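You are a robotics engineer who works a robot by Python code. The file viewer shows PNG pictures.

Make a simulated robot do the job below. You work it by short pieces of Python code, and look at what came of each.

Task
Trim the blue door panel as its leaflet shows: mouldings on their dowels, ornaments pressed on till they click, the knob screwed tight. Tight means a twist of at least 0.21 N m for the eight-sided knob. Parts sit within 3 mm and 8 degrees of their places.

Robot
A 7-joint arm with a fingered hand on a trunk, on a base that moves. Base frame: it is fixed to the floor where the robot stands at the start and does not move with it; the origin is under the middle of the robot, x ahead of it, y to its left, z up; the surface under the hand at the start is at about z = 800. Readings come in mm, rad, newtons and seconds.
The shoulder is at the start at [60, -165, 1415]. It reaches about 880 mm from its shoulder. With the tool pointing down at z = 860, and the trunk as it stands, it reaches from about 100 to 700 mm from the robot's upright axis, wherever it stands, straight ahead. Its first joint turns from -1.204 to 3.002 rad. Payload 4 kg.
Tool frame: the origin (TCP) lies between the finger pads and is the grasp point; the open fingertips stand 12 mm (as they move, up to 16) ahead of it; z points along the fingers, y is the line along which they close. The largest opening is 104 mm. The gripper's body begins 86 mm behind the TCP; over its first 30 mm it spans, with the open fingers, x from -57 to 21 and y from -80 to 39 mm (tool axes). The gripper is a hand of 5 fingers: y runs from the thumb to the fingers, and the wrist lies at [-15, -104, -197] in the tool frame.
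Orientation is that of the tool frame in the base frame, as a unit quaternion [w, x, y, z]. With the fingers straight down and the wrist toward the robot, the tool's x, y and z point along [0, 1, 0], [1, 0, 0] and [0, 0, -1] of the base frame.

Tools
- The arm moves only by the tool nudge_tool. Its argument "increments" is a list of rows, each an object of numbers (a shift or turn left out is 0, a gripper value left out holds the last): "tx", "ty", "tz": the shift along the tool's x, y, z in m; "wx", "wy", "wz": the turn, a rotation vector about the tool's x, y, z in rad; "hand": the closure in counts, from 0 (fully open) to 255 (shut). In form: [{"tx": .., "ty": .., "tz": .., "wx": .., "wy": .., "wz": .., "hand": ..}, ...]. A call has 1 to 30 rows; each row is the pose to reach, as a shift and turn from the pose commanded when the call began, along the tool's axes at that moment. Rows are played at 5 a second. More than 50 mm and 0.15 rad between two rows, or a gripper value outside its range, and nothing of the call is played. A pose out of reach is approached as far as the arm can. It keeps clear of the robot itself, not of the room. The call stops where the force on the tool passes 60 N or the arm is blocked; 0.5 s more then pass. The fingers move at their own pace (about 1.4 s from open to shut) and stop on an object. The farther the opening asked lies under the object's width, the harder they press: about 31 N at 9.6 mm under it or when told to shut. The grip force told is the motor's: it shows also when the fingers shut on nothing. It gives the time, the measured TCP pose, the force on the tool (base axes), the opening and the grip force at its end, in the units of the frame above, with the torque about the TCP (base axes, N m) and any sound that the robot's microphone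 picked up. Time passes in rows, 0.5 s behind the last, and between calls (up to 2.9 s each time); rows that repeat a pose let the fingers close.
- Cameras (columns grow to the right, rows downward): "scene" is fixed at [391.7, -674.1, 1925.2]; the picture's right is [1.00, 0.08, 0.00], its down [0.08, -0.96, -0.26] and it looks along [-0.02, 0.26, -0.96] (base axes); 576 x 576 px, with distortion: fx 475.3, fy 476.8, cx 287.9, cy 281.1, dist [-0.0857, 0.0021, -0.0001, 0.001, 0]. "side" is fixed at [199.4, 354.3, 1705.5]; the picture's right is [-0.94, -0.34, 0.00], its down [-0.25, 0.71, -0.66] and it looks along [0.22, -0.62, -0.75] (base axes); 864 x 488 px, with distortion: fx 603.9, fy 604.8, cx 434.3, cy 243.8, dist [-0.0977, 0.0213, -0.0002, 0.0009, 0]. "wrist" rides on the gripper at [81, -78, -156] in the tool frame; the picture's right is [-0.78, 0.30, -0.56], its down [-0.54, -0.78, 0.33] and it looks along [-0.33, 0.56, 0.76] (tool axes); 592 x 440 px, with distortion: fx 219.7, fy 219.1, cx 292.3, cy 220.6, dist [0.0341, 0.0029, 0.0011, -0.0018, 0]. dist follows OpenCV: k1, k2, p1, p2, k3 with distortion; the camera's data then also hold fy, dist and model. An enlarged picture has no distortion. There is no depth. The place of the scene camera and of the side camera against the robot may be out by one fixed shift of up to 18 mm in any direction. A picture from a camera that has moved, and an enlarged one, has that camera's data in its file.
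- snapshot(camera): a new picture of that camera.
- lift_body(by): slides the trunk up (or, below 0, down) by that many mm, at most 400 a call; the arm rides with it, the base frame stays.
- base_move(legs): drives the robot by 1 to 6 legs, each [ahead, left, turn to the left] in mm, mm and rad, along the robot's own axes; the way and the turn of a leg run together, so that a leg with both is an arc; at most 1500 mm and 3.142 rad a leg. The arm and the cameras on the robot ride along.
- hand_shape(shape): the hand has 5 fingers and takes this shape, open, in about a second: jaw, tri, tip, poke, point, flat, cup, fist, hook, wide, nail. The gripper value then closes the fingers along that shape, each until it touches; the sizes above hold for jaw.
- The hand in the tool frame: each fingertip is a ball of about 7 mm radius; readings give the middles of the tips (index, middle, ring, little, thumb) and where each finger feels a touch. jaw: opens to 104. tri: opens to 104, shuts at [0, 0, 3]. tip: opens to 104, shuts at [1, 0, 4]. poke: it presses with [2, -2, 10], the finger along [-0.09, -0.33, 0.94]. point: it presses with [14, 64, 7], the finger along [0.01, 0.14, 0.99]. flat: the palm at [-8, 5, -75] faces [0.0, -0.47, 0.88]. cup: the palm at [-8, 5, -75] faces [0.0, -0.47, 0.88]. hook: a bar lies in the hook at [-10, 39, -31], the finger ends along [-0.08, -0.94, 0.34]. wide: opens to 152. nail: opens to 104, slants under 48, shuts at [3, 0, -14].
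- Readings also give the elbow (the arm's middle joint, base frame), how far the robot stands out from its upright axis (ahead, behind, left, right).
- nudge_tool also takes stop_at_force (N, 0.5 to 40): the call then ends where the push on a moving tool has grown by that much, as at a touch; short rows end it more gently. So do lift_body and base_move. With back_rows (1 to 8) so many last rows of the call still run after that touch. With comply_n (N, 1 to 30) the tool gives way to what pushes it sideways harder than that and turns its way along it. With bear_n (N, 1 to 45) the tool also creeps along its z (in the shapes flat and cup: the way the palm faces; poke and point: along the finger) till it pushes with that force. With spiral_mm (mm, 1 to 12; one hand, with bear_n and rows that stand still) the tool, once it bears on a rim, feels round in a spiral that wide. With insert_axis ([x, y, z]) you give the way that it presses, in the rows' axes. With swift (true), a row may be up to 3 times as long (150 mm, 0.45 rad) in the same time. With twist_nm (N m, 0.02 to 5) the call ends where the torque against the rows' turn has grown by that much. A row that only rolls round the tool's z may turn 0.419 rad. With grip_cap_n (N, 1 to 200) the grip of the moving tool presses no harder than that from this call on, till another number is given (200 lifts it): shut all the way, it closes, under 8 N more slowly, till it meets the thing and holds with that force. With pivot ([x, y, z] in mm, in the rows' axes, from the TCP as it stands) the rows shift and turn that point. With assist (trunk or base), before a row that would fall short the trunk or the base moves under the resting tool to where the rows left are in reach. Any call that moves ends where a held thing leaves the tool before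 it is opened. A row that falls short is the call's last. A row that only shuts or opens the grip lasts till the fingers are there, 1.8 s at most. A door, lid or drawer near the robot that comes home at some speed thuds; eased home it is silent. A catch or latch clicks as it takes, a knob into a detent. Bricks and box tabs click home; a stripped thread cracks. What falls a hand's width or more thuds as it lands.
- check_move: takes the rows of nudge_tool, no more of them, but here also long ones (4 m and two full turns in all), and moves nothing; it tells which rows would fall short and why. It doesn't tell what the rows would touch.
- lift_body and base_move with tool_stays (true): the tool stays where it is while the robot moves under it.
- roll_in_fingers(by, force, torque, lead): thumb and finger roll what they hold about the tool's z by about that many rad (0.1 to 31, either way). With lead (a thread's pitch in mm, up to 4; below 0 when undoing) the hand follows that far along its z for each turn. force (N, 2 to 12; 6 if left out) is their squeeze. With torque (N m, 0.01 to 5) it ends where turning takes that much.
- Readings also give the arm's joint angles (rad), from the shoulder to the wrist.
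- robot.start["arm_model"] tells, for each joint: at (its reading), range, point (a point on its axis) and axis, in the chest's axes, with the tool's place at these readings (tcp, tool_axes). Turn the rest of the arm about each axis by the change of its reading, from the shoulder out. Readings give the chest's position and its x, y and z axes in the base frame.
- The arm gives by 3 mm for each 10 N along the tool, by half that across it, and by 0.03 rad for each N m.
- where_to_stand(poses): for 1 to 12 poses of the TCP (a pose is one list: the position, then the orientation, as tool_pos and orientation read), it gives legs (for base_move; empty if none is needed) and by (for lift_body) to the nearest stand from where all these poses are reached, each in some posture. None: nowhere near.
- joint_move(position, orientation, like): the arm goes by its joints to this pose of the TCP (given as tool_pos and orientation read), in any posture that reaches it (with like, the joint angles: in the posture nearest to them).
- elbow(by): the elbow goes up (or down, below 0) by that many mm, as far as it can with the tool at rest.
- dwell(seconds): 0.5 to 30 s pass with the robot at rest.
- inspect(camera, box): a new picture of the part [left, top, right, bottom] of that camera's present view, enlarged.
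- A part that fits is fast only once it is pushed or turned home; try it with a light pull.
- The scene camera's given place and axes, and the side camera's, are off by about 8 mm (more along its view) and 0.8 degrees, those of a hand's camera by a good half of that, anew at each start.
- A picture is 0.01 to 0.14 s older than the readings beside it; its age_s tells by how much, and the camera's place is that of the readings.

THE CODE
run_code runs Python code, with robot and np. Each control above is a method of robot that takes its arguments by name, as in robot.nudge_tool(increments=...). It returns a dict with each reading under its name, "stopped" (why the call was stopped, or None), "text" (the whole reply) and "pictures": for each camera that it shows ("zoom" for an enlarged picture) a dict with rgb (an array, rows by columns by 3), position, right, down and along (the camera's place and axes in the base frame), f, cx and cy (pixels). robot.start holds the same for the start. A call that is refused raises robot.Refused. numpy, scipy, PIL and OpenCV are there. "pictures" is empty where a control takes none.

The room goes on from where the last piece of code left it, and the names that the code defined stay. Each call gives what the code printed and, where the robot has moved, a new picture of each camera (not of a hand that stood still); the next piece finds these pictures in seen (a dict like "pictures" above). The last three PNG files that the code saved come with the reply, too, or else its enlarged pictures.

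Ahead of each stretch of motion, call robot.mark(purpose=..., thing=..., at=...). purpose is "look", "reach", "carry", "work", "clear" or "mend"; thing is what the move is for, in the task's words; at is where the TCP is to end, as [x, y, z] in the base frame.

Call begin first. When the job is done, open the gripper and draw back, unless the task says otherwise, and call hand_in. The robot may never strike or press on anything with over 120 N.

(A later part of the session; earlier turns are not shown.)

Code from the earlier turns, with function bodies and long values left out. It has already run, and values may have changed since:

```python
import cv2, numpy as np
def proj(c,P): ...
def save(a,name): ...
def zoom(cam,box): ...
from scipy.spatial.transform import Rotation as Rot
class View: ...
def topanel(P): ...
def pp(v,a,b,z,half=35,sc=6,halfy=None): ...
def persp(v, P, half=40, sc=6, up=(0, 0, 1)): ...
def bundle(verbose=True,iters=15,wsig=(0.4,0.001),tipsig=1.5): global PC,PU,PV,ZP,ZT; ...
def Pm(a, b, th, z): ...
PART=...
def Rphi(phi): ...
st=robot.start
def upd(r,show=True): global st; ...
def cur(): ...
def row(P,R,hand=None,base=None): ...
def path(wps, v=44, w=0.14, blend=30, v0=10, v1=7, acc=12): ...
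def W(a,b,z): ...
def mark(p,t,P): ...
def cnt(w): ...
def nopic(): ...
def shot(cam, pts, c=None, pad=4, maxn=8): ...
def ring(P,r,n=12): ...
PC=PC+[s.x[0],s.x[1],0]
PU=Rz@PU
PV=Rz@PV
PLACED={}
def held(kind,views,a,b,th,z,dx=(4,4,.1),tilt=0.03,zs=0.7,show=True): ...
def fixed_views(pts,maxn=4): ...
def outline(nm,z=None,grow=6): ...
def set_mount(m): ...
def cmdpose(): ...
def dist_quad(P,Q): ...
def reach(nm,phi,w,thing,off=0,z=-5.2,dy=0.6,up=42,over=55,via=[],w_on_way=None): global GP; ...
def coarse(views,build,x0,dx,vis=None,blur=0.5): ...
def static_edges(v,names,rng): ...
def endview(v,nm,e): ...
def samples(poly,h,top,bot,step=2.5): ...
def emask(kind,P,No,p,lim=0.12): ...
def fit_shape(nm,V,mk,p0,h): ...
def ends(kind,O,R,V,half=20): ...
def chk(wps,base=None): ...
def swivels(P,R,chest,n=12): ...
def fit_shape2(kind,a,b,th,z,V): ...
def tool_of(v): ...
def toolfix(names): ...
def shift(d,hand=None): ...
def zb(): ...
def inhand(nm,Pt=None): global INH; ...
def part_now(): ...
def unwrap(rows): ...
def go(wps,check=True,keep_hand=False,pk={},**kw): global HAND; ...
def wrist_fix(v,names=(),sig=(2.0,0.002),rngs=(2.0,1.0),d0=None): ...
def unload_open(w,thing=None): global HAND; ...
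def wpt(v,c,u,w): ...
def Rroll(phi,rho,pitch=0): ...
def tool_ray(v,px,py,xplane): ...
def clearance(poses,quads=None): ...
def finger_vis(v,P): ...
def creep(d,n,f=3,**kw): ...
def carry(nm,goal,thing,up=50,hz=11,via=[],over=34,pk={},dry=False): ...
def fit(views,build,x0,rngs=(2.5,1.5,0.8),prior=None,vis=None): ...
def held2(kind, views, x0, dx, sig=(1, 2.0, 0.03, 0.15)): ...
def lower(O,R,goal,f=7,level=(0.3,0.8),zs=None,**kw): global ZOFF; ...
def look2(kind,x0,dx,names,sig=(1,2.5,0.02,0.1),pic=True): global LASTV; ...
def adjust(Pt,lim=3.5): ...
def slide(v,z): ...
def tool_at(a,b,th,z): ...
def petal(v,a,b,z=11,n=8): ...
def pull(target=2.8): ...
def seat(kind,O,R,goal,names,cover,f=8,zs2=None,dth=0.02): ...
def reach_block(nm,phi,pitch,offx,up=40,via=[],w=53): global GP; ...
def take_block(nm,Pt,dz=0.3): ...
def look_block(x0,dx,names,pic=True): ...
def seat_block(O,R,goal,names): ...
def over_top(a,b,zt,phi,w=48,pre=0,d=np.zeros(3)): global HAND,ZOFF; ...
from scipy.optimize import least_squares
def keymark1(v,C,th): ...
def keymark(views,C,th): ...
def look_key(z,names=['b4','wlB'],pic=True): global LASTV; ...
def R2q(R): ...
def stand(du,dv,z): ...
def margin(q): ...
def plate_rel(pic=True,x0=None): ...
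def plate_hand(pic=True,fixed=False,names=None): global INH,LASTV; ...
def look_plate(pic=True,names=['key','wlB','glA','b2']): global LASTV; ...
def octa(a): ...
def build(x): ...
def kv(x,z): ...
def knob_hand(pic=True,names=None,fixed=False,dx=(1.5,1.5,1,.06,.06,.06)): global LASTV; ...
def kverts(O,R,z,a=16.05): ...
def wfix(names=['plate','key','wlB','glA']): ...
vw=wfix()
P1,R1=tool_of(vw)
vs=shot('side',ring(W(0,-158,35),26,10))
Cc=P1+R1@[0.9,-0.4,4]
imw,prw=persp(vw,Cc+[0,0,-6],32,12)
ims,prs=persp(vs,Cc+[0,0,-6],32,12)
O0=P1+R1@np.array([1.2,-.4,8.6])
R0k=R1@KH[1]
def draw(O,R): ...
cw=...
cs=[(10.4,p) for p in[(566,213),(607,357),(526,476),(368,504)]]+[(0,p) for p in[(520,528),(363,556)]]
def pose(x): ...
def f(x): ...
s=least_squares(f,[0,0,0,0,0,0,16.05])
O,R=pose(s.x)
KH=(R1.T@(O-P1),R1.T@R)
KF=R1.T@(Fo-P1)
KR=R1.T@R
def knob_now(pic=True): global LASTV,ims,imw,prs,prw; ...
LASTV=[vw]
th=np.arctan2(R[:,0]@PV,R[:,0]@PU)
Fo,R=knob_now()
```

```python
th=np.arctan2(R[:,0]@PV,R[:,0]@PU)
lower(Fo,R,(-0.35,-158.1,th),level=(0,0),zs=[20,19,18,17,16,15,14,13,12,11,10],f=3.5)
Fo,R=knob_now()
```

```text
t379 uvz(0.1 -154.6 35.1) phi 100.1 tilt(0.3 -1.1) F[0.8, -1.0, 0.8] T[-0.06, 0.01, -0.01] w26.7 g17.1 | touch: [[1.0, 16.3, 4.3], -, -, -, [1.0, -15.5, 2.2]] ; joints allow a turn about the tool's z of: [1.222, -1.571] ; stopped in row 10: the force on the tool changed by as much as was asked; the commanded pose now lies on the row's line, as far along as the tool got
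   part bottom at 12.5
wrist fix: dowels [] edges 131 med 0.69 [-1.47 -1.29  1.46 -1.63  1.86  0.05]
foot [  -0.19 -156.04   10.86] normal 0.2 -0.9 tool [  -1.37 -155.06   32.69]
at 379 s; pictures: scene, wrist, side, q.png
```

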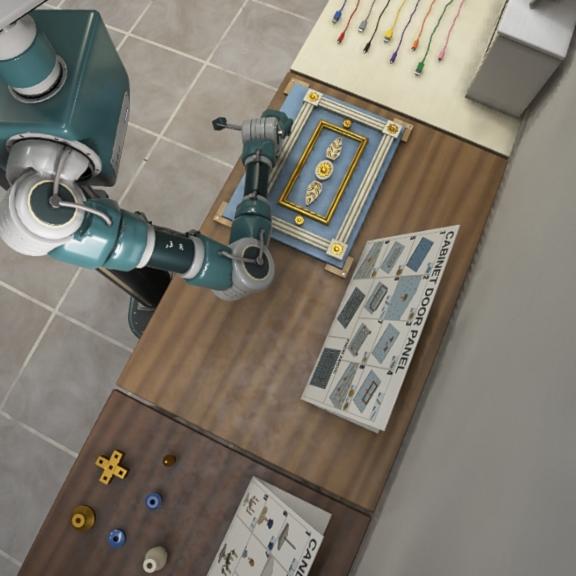

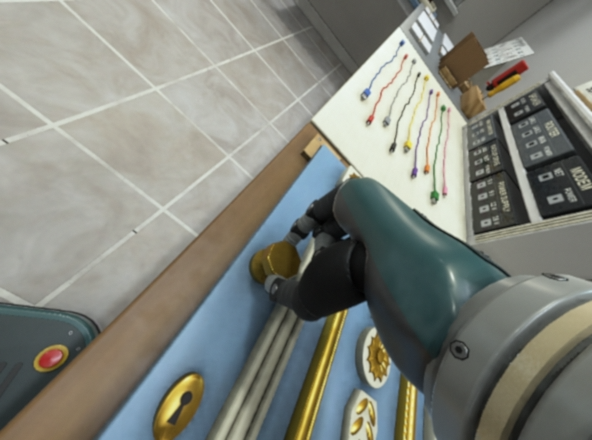

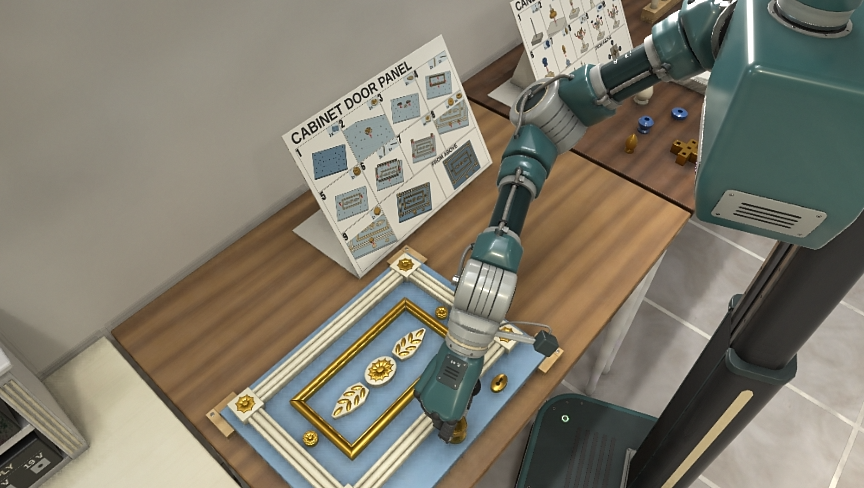

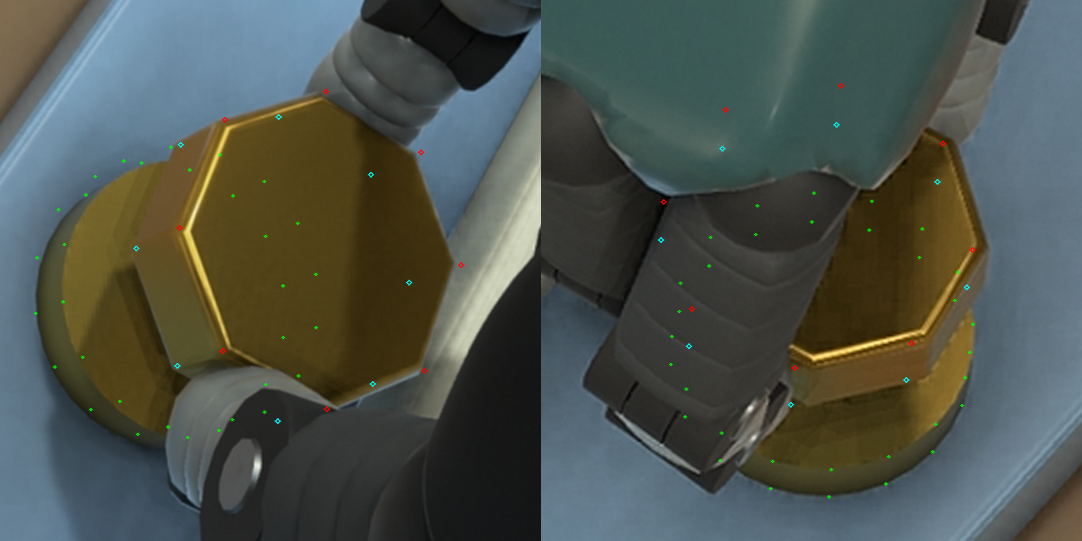

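```python
mark('work','knob',cur()[0]-[0,0,4])
zA=zoom('side',[420,398,492,448])
r=robot.roll_in_fingers(by=6.3,force=6,torque=0.15,lead=1.0);upd(r);print(r['text'])
zB=zoom('side',[420,398,492,448]);save(np.vstack([zA['rgb'][100:],zB['rgb'][100:]]),'z2.png')
zk=zoom('wrist',[235,215,333,300]);save(zk['rgb'],'z.png')
```

```text
t399 uvz(-0.1 -155.3 34.4) phi 100.1 tilt(0.3 -1.2) F[0.3, 0.0, 0.9] T[0.02, -0.02, -0.01] w31.3 g0.0 | fingers rolled: 6.37 ; strokes: 10
clock: 399.3
tool_pos: [306.8, -35.2, 853.1]
orientation: [-0.011, 0.094, 0.995, 0.0]
wrist_force: [0.3, 0.0, 0.9]
torque: [0.02, -0.02, -0.01]
width: 31.3
gripper_force: 0.0
shape: tip
fingertips: [[7.5, 22.7, 2.8], [-9.9, -4.1, -50.6], [-25.4, -6.0, -59.3], [-35.9, -6.5, -65.1], [-8.3, -23.3, 2.9]]
joint angles: [0.815, 0.03, -1.7, 1.51, 0.658, -0.785, 0.291]
elbow: [295.7, -453.5, 1113.1]
trunk travel left (down, up): [-844.0, 66.0]
robot x, y, heading: [-10.4, -299.3, 0.001]
stands out: [384.0, 240.0, 314.0, 240.0]
chest position: [-7.5, -299.7, 1348.5]
chest axes: [[1.0, -0.0019, -0.0021], [0.0019, 1.0, 0.0004], [0.0021, -0.0004, 1.0]]
fingers rolled: 6.37
strokes: 10
at 399 s; pictures: scene, wrist, side, z2.png, z.png
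```

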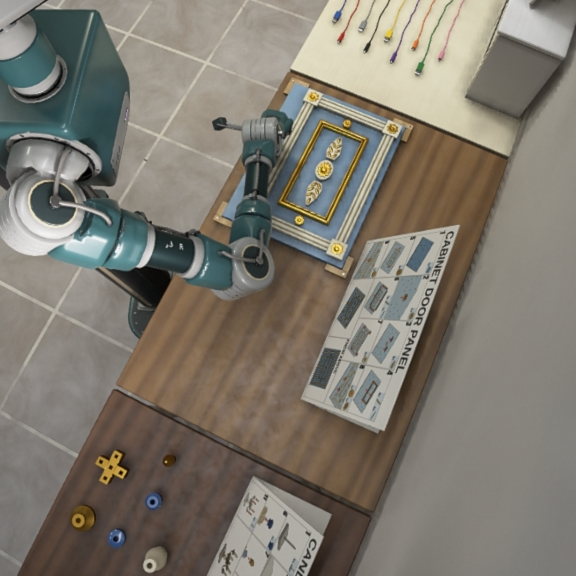

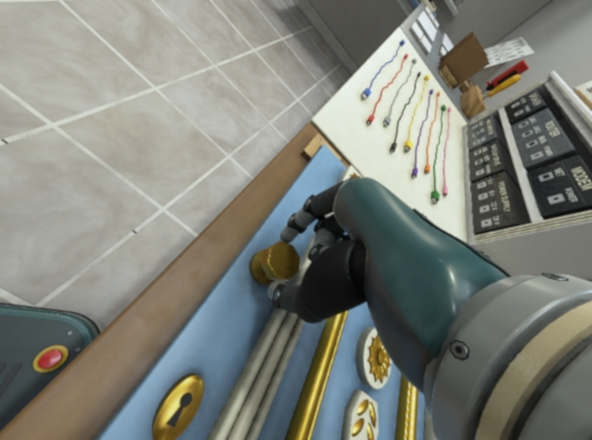

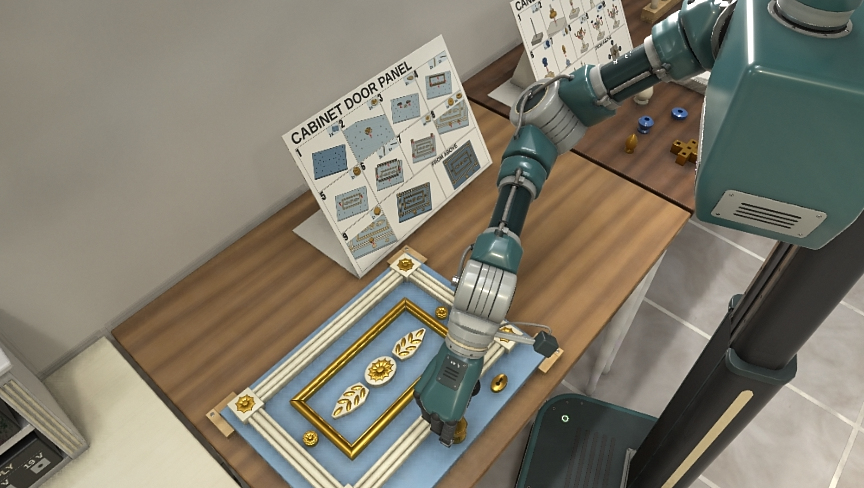

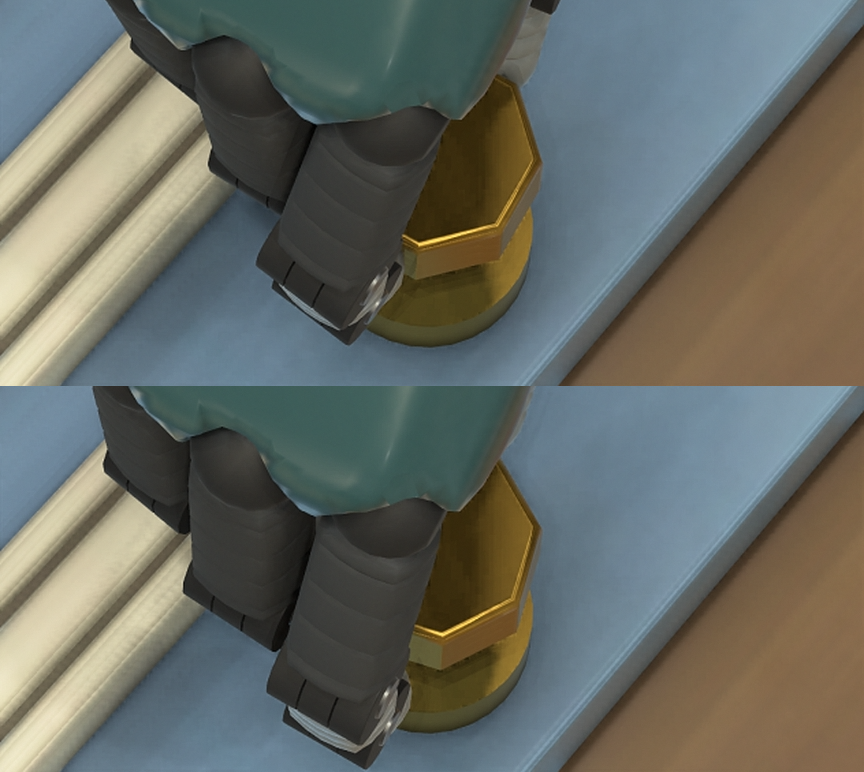

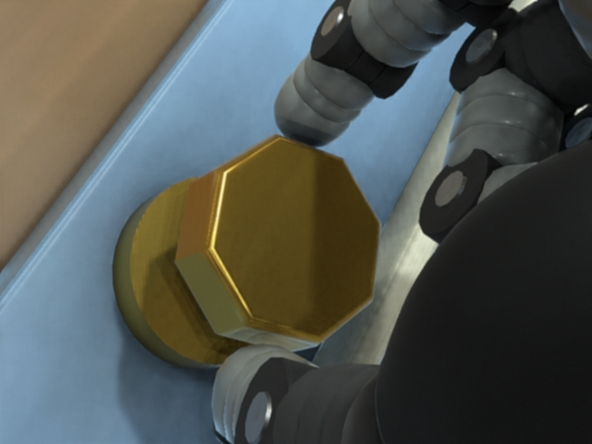

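```python
def kfit(z_,top,bot,th0=None):
    t=View('side',[z_]).tiles()[0];best=None
    def f(x):
        O,R=Pm(x[2],-158+x[3],x[0],x[1]);A=proj(t,kverts(O,R,24.5,15.85));B=proj(t,kverts(O,R,14.1,15.85))
        return np.r_[np.concatenate([A[np.argmin(np.linalg.norm(A-p,axis=1))]-p for p in top]+[B[np.argmin(np.linalg.norm(B-p,axis=1))]-p for p in bot]),x[2:]*30]
    for th in np.arange(0,.78,.13):
        s=least_squares(f,[th,11,0,0])
        if best is None or s.cost<best.cost: best=s
    print('th %.1f foot z %.2f'%(np.degrees(best.x[0])%45,best.x[1]),best.x[2:],best.fun.round(1))
kfit(zA,[(543,265),(501,333),(416,350),(517,185)],[(499,360),(413,377)])
kfit(zB,[(543,244),(517,320),(441,357),(502,177)],[(516,347),(441,384)])
```

```text
th 32.2 foot z 12.83 [ 0.04 -0.05] [-3.2 -2.8 -2.8 -1.1 -0.3  1.6 -0.2 -0.5 -3.3 -0.2  1.   2.3  1.1 -1.6]
th 0.3 foot z 10.90 [ 0.05 -0.07] [-3.6 -0.5 -1.1  0.5  0.   0.7 -3.  -4.4 -2.7  1.4 -2.   1.3  1.5 -2.1]
at 399 s; pictures: none, as the robot has not moved
```

```python
mark('work','knob',cur()[0]-[0,0,3])
r=robot.roll_in_fingers(by=20,force=7,torque=0.29,lead=1.5);upd(r);print(r['text'])
zC=zoom('side',[420,398,492,448]);save(zC['rgb'],'z2.png')
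zk=zoom('wrist',[235,215,333,300]);save(zk['rgb'],'z.png')
```

```text
t482 uvz(0.8 -157.3 30.4) phi 102.1 tilt(0.7 -1.7) F[0.0, -0.3, -1.5] T[0.02, 0.02, -0.02] w39.1 g0.1 | mean force: [-0.25, 0.15, 0.2] ; fingers rolled: 16.301 ; strokes: 24 ; stopped: the twist at the wrist rose to the torque asked for
clock: 482.1
tool_pos: [304.7, -35.3, 849.1]
orientation: [-0.016, 0.077, 0.997, -0.002]
wrist_force: [0.0, -0.3, -1.5]
mean force: [-0.25, 0.15, 0.2]
torque: [0.02, 0.02, -0.02]
width: 39.1
gripper_force: 0.1
shape: tip
fingertips: [[-0.2, 25.9, 3.4], [-9.4, -4.3, -47.8], [-25.1, -6.0, -55.5], [-36.9, -8.0, -62.5], [0.5, -27.3, 2.6]]
joint angles: [1.025, -0.028, -1.948, 1.491, 0.74, -0.618, 0.494]
elbow: [337.6, -437.0, 1164.0]
trunk travel left (down, up): [-843.0, 67.0]
robot x, y, heading: [-10.3, -299.3, 0.001]
stands out: [420.0, 240.0, 316.0, 240.0]
chest position: [-6.9, -299.4, 1347.6]
chest axes: [[1.0, -0.0018, -0.0022], [0.0018, 1.0, 0.0003], [0.0022, -0.0004, 1.0]]
fingers rolled: 16.301
strokes: 24
stopped: the twist at the wrist rose to the torque asked for
at 482 s; pictures: scene, wrist, side, z2.png, z.png
```

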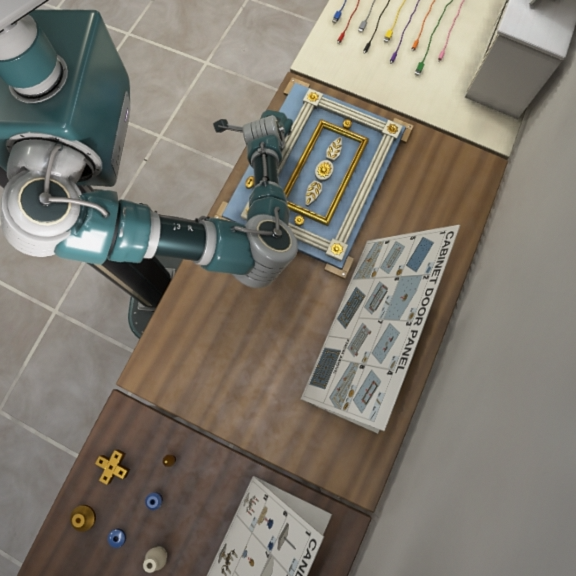

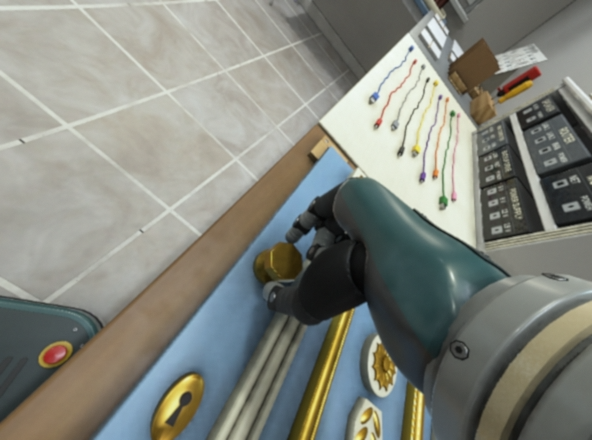

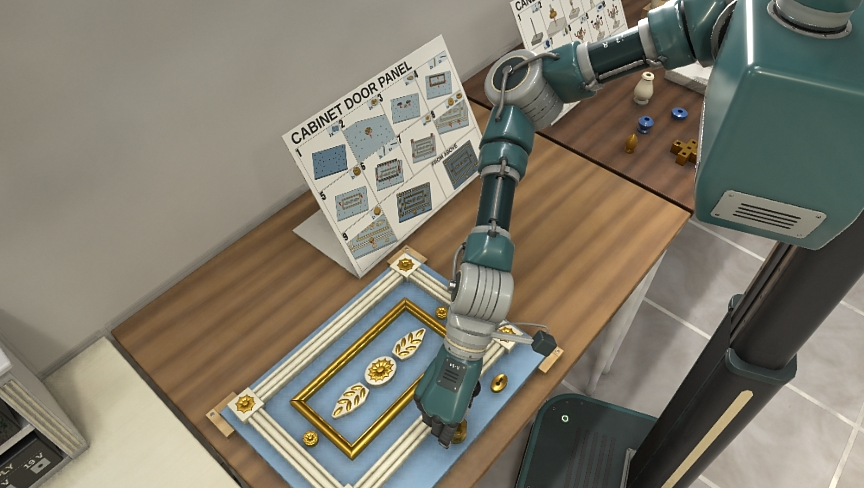

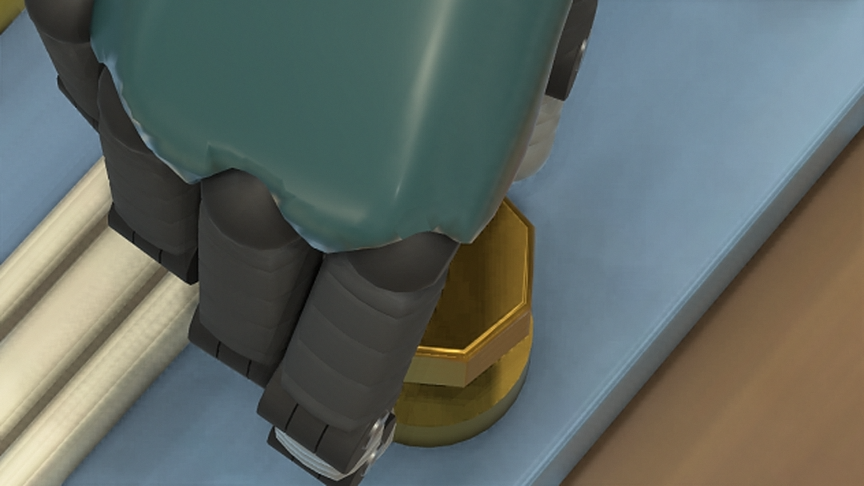

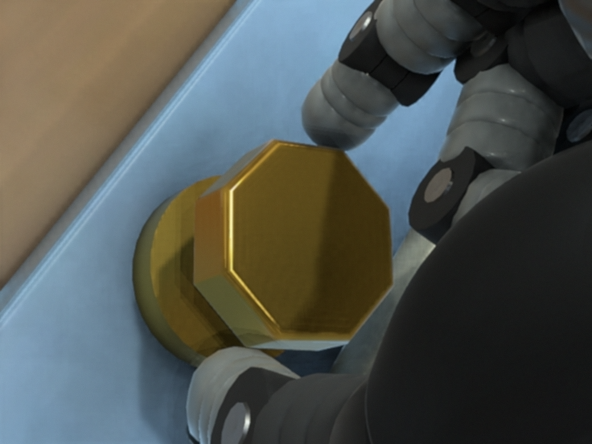

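```python
kfit(zC,[(534,226),(531,309),(466,360)],[(466,387),(529,335)])
tk=View('wrist',[zk]).tiles()[0];P0,R0=tool_of(View('wrist',[robot.snapshot(camera='wrist')['pictures']['wrist']]))
top=[(273,139),(343,150),(389,210),(394,285),(353,340),(277,339),(224,272),(223,186)];bot=[(196,198),(194,282),(245,347),(318,351)]
def f(x):
    O,R=Pm(x[0],x[1],x[2],x[3]);A=proj(tk,kverts(O,R,24.5,15.85));B=proj(tk,kverts(O,R,14.1,15.85))
    return np.concatenate([A[np.argmin(np.linalg.norm(A-p,axis=1))]-p for p in top]+[B[np.argmin(np.linalg.norm(B-p,axis=1))]-p for p in bot])
s=min([least_squares(f,[0,-157,t,8]) for t in(0,.2,.4,.6)],key=lambda s:s.cost);x=s.x;print(x,np.degrees(x[2])%45,abs(s.fun).max())
print('head centre in tool',R0.T@(W(x[0],x[1],x[3]+19.3)-P0),'tool',topanel(P0)-[0,0,ZP],'cmd',topanel(cmdpose()[0])-[0,0,ZP]);nopic()
```

```text
th 14.5 foot z 7.88 [ 0.03 -0.04] [-2.   0.5 -1.8 -2.2  1.   0.5 -1.2  1.  -2.5 -0.4  0.8 -1.2]
[   1.86 -156.89    0.22    8.71] 12.777865001441688 3.983577662713145
head centre in tool [ 0.43 -2.21  0.4 ] tool [  -0.4  -156.91   28.39] cmd [  -0.18 -157.5    29.85]
at 482 s; pictures: scene, wrist, side
```

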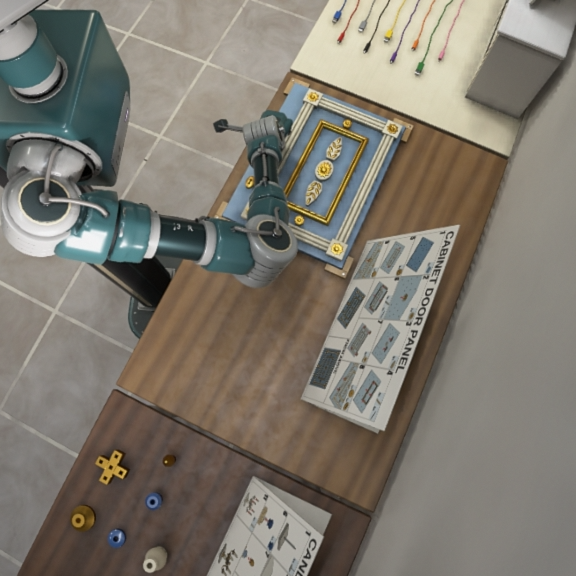

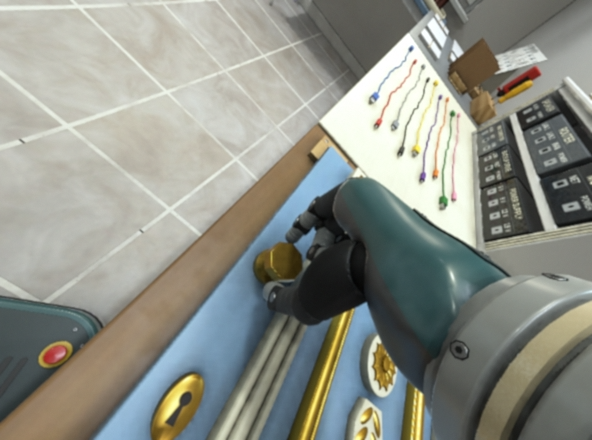

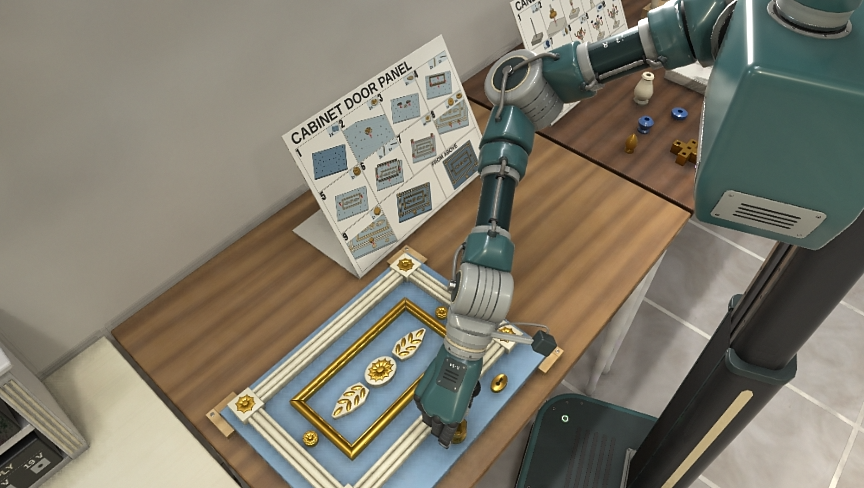

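```python
Pc,Rc=base=cmdpose();Rt=Rphi(81.5)@Rot.from_matrix(R0.T@Rc).as_matrix()
Kc=W(x[0],x[1],x[3]+19.3);Pg=Kc-Rphi(81.5)@np.array([0.5,-0.4,3.0]);d=Pg-P0;print(topanel(PC+d)-[0,0,PC[2]])
mark('work','knob',Pg)
from scipy.spatial.transform import Slerp
sl=Slerp([0,1],Rot.from_matrix([Rc,Rt]))
rows=[row(Pc+d*0.85*k,sl(k).as_matrix(),cnt(41),base) for k in(.3,.65,.9,1)]+[row(Pc+d*0.85,Rt,cnt(18),base)]
upd(robot.nudge_tool(increments=rows));HAND=cnt(18);print(st['fingertips'])
T0=st['torque'][2];zk1=zoom('side',[420,398,492,448])
upd(robot.nudge_tool(increments=[dict(wz=0.012*k) for k in range(1,31)],twist_nm=0.25));print(st['fingertips'])
zk2=zoom('side',[420,398,492,448]);save(np.vstack([zk1['rgb'][100:],zk2['rgb'][100:]]),'z2.png')
```

```text
[1.93 0.58 2.63]
t484 uvz(3.1 -156.6 31.2) phi 81.4 tilt(-0.0 0.1) F[0.3, -1.0, -0.6] T[0.03, 0.01, -0.03] w26.1 g29.0 | touch: [[1.6, 17.8, 3.3], -, -, -, [-0.4, -15.0, 3.8]] ; joints allow a turn about the tool's z of: [1.047, -0.698]
[[0.5, 20.9, 3.3], [-7.4, -3.9, -53.0], [-25.0, -6.6, -59.6], [-36.4, -7.3, -66.8], [-0.1, -18.7, 3.0]]
t488 uvz(2.2 -152.7 32.5) phi 74.2 tilt(0.2 0.1) F[2.7, -4.2, 0.2] T[0.01, -0.05, 0.03] w27.1 g23.5 | touch: [[4.4, 17.3, 4.3], -, -, -, [1.2, -16.5, 2.6]] ; joints allow a turn about the tool's z of: [0.873, -0.698] ; stopped in row 12: the torque grew by the amount asked; the commanded pose is now the measured one
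[[6.5, 19.7, 3.9], [-7.6, -1.7, -58.8], [-25.0, -3.6, -66.4], [-37.0, -5.8, -69.3], [1.2, -19.2, 3.3]]
at 488 s; pictures: scene, wrist, side, z2.png
```

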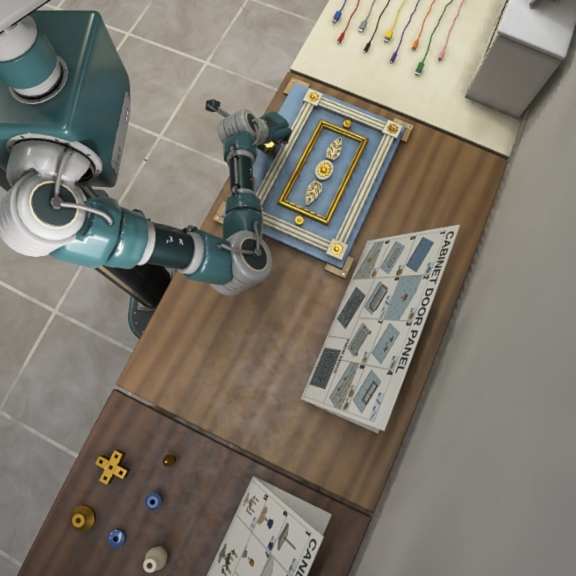

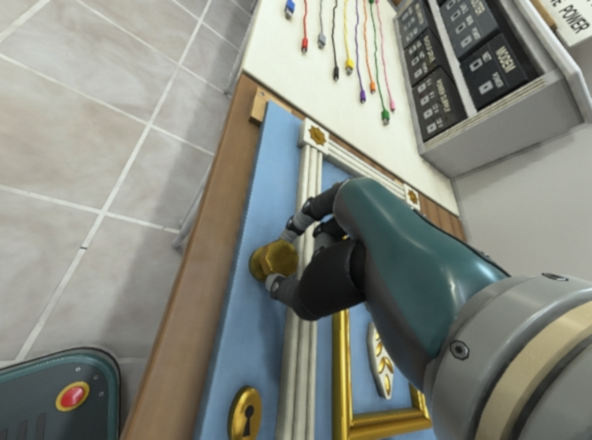

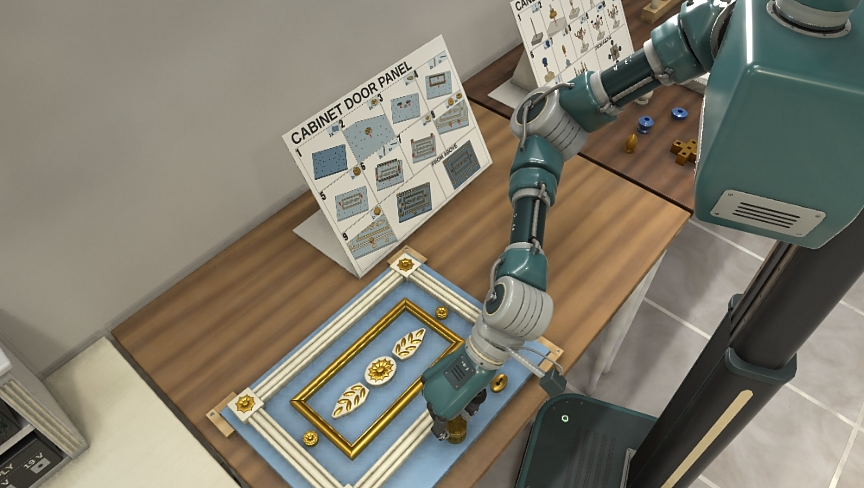

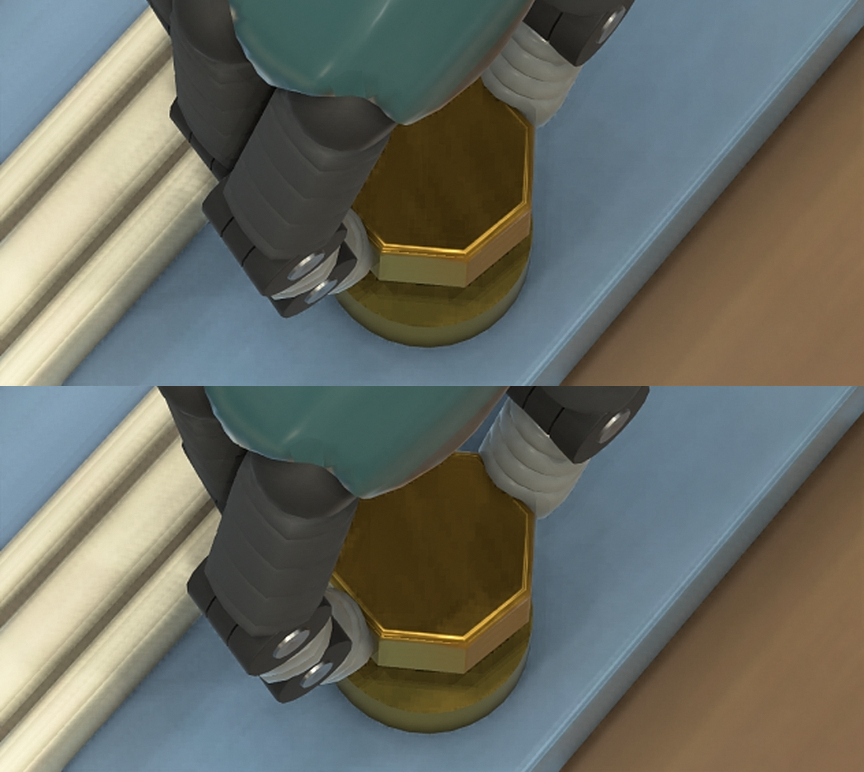

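```python
upd(robot.nudge_tool(increments=[dict(wz=0.016*k) for k in range(1,11)],twist_nm=0.36));print(st['fingertips'])
zk3=zoom('side',[420,398,492,448]);save(np.vstack([zk2['rgb'][100:],zk3['rgb'][100:]]),'z2.png')
zk=zoom('wrist',[235,215,333,300]);save(zk['rgb'],'z.png')
```

```text
t491 uvz(1.5 -155.1 31.1) phi 70.7 tilt(0.3 0.0) F[2.3, -3.7, 0.0] T[0.0, -0.01, 0.23] w25.7 g22.6 | touch: [[0.2, 16.9, 3.6], -, -, -, [1.0, -16.1, 3.2]] ; joints allow a turn about the tool's z of: [0.873, -0.873] ; stopped in row 6: the torque grew by the amount asked; the commanded pose is now the measured one
[[0.7, 19.9, 4.1], [-7.6, -1.7, -58.8], [-25.0, -3.6, -66.4], [-37.0, -5.8, -69.3], [1.2, -19.2, 3.3]]
at 491 s; pictures: scene, wrist, side, z2.png, z.png
```

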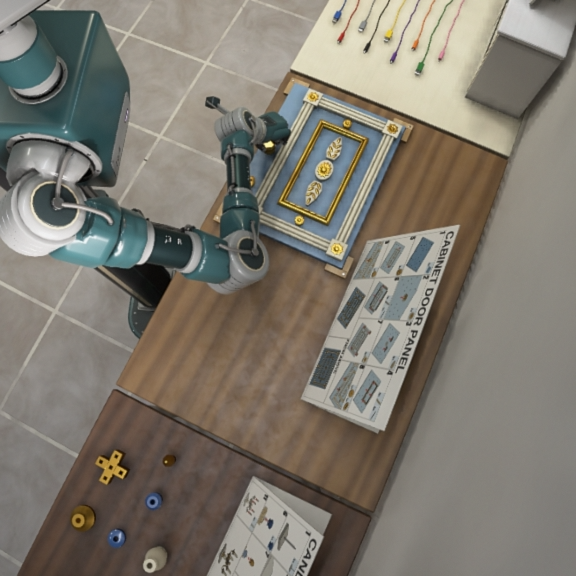

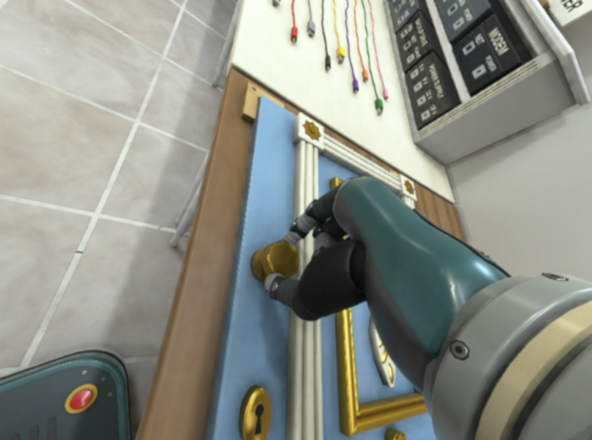

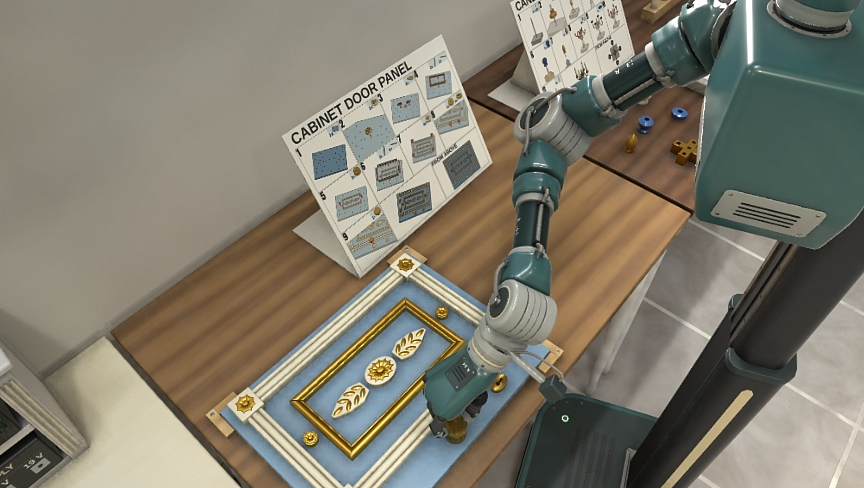

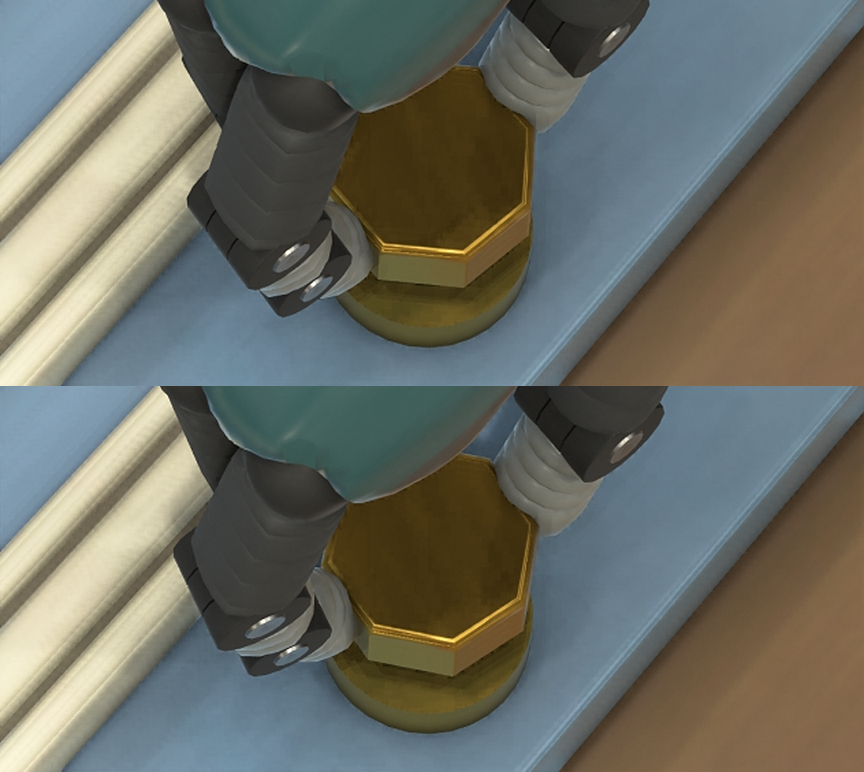

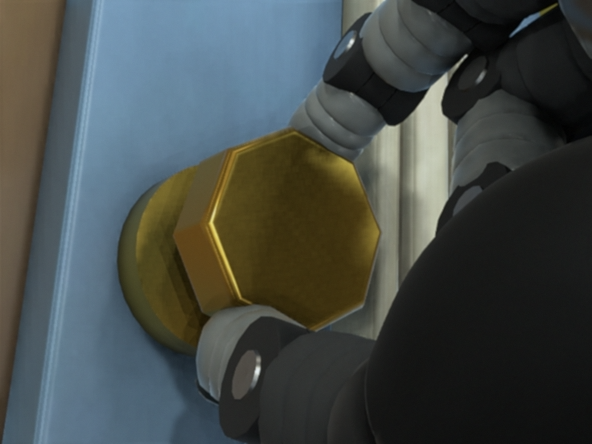

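```python
E=W(370,-50,140);Re=Rphi(75);mark('clear','knob',E)
P0,R0=cmdpose();wps=[(P0+[0,0,60],R0,cnt(56)),(E,Re,0)];print(chk(wps),clearance(path(wps)))
upd(robot.nudge_tool(increments=[dict(hand=cnt(48))]));HAND=cnt(48);assert st['width']>40
go(wps,pk=dict(blend=35))
```

```text
(14, 'every row is in reach') (251, 13, 2, 0)
t493 uvz(1.0 -155.8 32.5) phi 71.2 tilt(0.3 -0.1) F[-0.4, -0.5, -0.3] T[0.0, 0.01, 0.0] w49.2 g0.1 | mean force: [0.36, -0.88, -0.05] ; joints allow a turn about the tool's z of: [0.873, -0.873]
t497 uvz(371.1 -50.8 139.9) phi 74.8 tilt(-0.1 -0.0) F[1.5, 0.1, 0.3] T[-0.02, 0.04, -0.03] w98.4 g0.1 | joints allow a turn about the tool's z of: [0.175, -4.538]
at 497 s; pictures: scene, wrist, side
```

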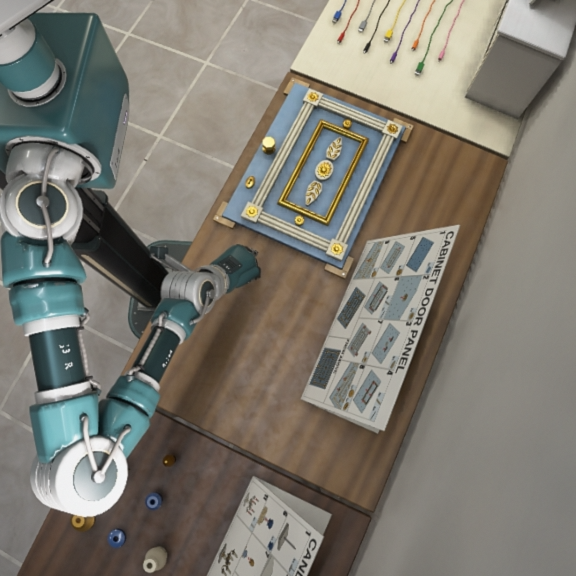

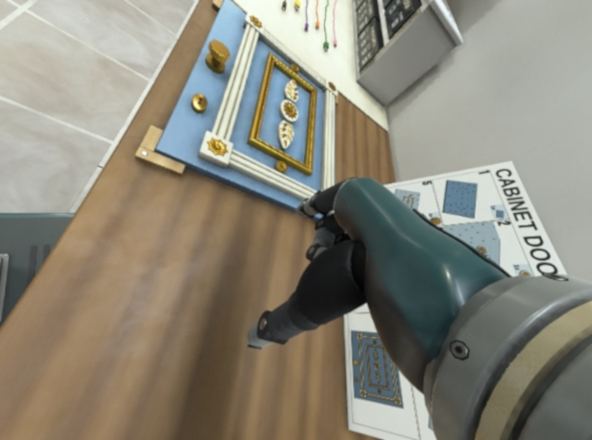

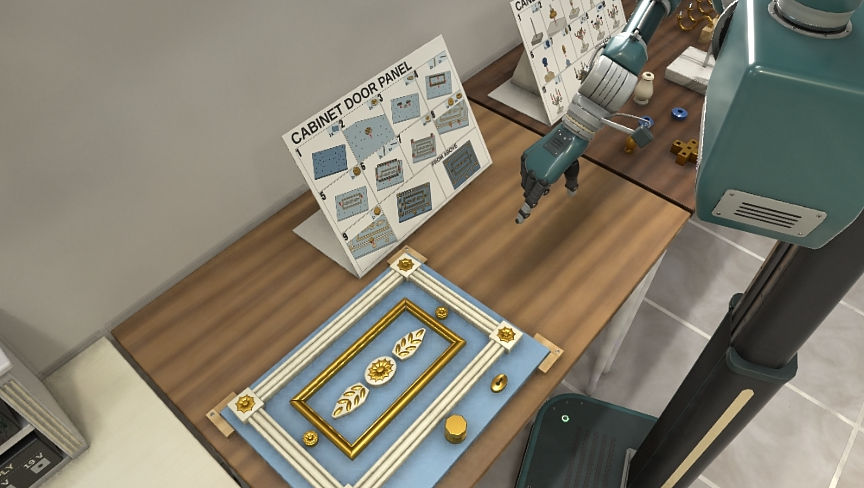

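```python
for nm in PLACED:
    k,a,b,th=PART[nm];V=fixed_views(outline(nm),maxn=6);print(nm,'(%.1f %.1f %.1f)'%(a,b,np.degrees(th)),end=' ');held(k,V,a,b,th,0,dx=(2,2,.03),zs=2)
pts=np.array([W(u,v,5) for u in range(-230,231,40) for v in range(-190,160,35)])
v=shot('scene',pts,maxn=14);im=pp(v,0,-18,ZP+8,half=240,sc=2.4,halfy=185);save(im,'a.png')
a_=zoom('side',[432,130,492,195]);b_=zoom('wrist',[170,30,268,125]);save(a_['rgb'],'b.png');save(b_['rgb'],'c.png')
```

```text
ros (0.0 0.0 0.0) held uv [ 0.08 -0.04] th 0.12 z -0.01 tilt [-0.28  0.01] ([68, 66], 0.0) sd [0.07 0.08 0.41 0.1  0.42 0.3 ]
leafA (-72.0 0.0 180.0) held uv [-71.6   -0.04] th 180.22 z -0.09 tilt [0.13 0.11] ([96, 80], 0.0) sd [0.07 0.06 0.11 0.09 0.37 0.21]
leafB (72.3 0.0 0.0) held uv [72.45 -0.39] th 0.15 z -0.29 tilt [-0.08  0.14] ([102, 88], 0.01) sd [0.08 0.07 0.12 0.09 0.38 0.22]
glA (1.3 -62.3 180.0) held uv [  1.03 -62.34] th 179.96 z -0.17 tilt [-0.6  -0.01] ([120, 126], 0.01) sd [0.14 0.05 0.02 0.09 0.55 0.06]
gsA (-126.7 0.3 90.4) held uv [-126.79    1.1 ] th 90.37 z -0.01 tilt [ 1.69 -0.31] ([68, 90], 0.01) sd [0.06 0.13 0.06 0.09 0.66 0.13]
glB (0.1 63.3 -0.0) held uv [ 0.21 63.18] th -0.05 z -1.00 tilt [-0.75  0.09] ([130, 75], 0.02) sd [0.15 0.14 0.03 0.16 0.99 0.1 ]
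gsB (126.9 -0.1 -90.1) held uv [126.83  -0.22] th -90.01 z 0.27 tilt [-1.57  0.05] ([79, 66], 0.02) sd [0.09 0.14 0.08 0.11 0.83 0.15]
studA (-153.0 0.0 0.0) held uv [-153.08   -0.09] th 0.00 z -0.48 tilt [-0.27  0.93] ([45, 45], 0.01) sd [ 0.16  0.16 17.1   0.14  0.83  0.8 ]
studB (153.0 0.0 0.0) held uv [153.29   0.13] th 0.00 z -0.37 tilt [ 1.18 -0.97] ([45, 44], 0.02) sd [ 0.14  0.21 17.1   0.14  1.05  0.73]
wsB (185.2 -0.3 90.0) held uv [185.55   0.35] th 90.03 z -0.30 tilt [-2.39  0.24] ([104, 102], 0.05) sd [0.12 0.07 0.05 0.09 1.11 0.08]
wsA (-185.2 0.3 90.0) held uv [-184.87    0.06] th 90.09 z -0.41 tilt [0.22 0.19] ([54, 64], 0.0) sd [0.17 0.09 0.05 0.1  1.02 0.1 ]
wlA (0.2 114.8 0.0) held uv [  0.09 114.98] th -0.04 z -0.20 tilt [2.12 0.07] ([168, 97], 0.05) sd [0.1  0.18 0.02 0.18 1.09 0.05]
wlB (0.2 -114.8 0.0) held uv [  -0.04 -114.38] th 0.15 z -0.22 tilt [ 5.26 -0.07] ([137, 161], 0.01) sd [0.11 0.08 0.01 0.08 0.69 0.04]
b1 (-185.0 115.0 0.0) held uv [-185.01  115.02] th -1.66 z 0.35 tilt [0.13 0.18] ([70, 66], 0.0) sd [0.08 0.09 0.17 0.09 0.28 0.25]
b2 (-185.0 -115.0 0.0) held uv [-185.   -115.14] th -0.67 z 0.49 tilt [-0.25  0.04] ([7, 81], 0.01) sd [0.15 0.14 0.28 0.2  0.43 0.27]
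b3 (185.0 115.0 0.0) held uv [185.12 115.04] th 1.19 z 0.06 tilt [-0.03  0.07] ([79, 80], 0.0) sd [0.07 0.09 0.15 0.08 0.27 0.24]
b4 (185.2 -115.1 0.7) held uv [ 185.17 -114.98] th 0.72 z 0.18 tilt [ 0.12 -0.14] ([88, 93], 0.0) sd [0.07 0.08 0.14 0.08 0.27 0.26]
key (110.0 -158.0 180.0) held uv [ 110.08 -157.99] th 180.62 z 0.15 tilt [-0.41 -0.15] ([67, 68], 0.0) sd [0.08 0.11 0.56 0.12 0.95 0.75]
plate (0.3 -157.8 0.0) held uv [   0.3 -157.9] th -0.00 z -0.29 tilt [-0.35  0.39] ([51, 49], 0.01) sd [ 0.15  0.14 17.1   0.12  0.85  0.73]
at 497 s; pictures: a.png, b.png, c.png
```

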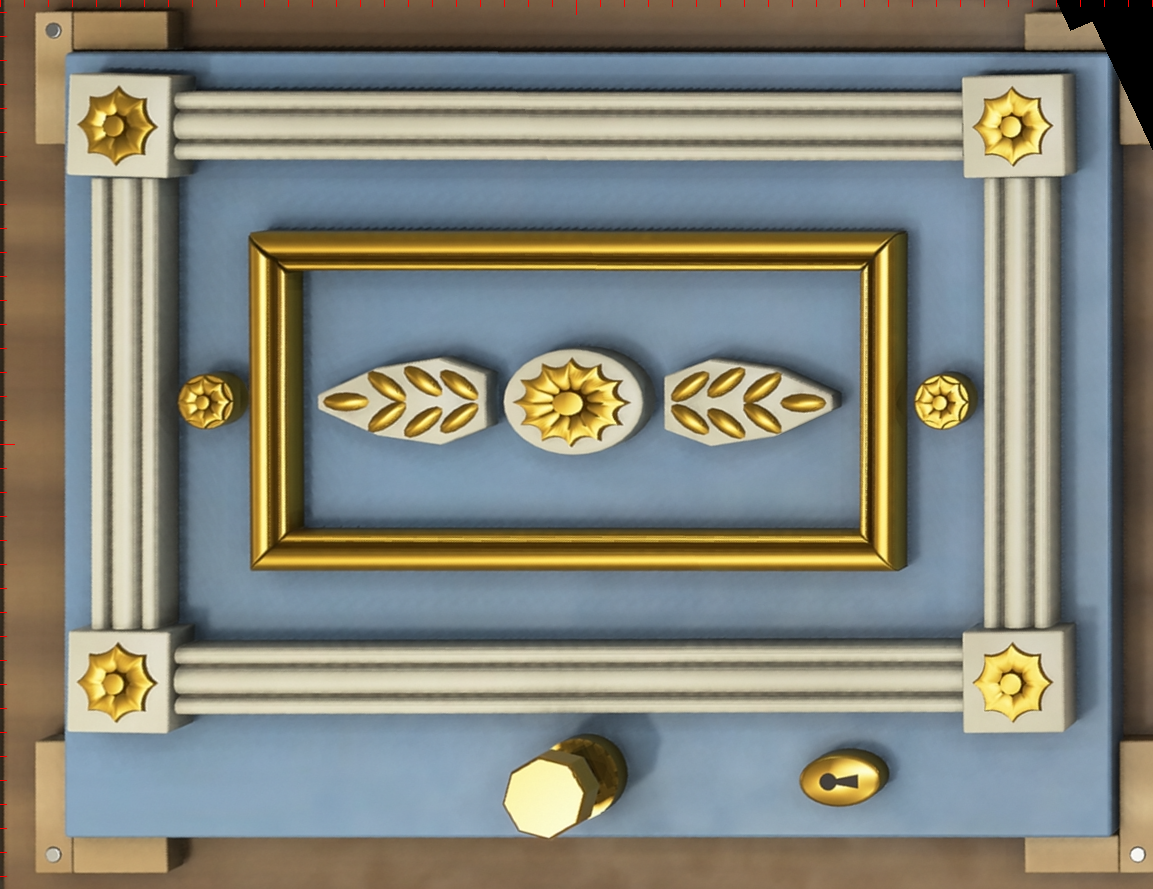

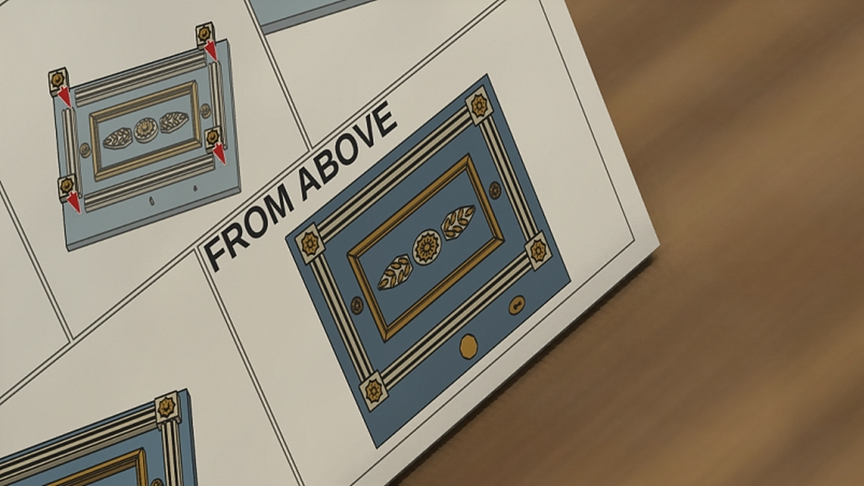

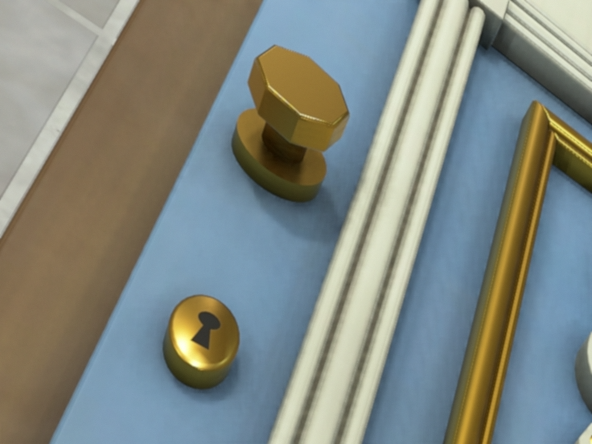

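```python
s0=robot.start['pictures'];now={c:robot.snapshot(camera=c)['pictures'][c]['rgb'] for c in('scene','side')}
save(np.hstack([s0['scene']['rgb'],now['scene']]),'a.png');save(np.vstack([s0['side']['rgb'],now['side']]),'b.png')
a_=zoom('side',[465,305,537,365]);b_=zoom('side',[335,440,407,487]);save(np.vstack([a_['rgb'],b_['rgb']]),'c.png')
```

```text
at 497 s; pictures: a.png, b.png, c.png
```

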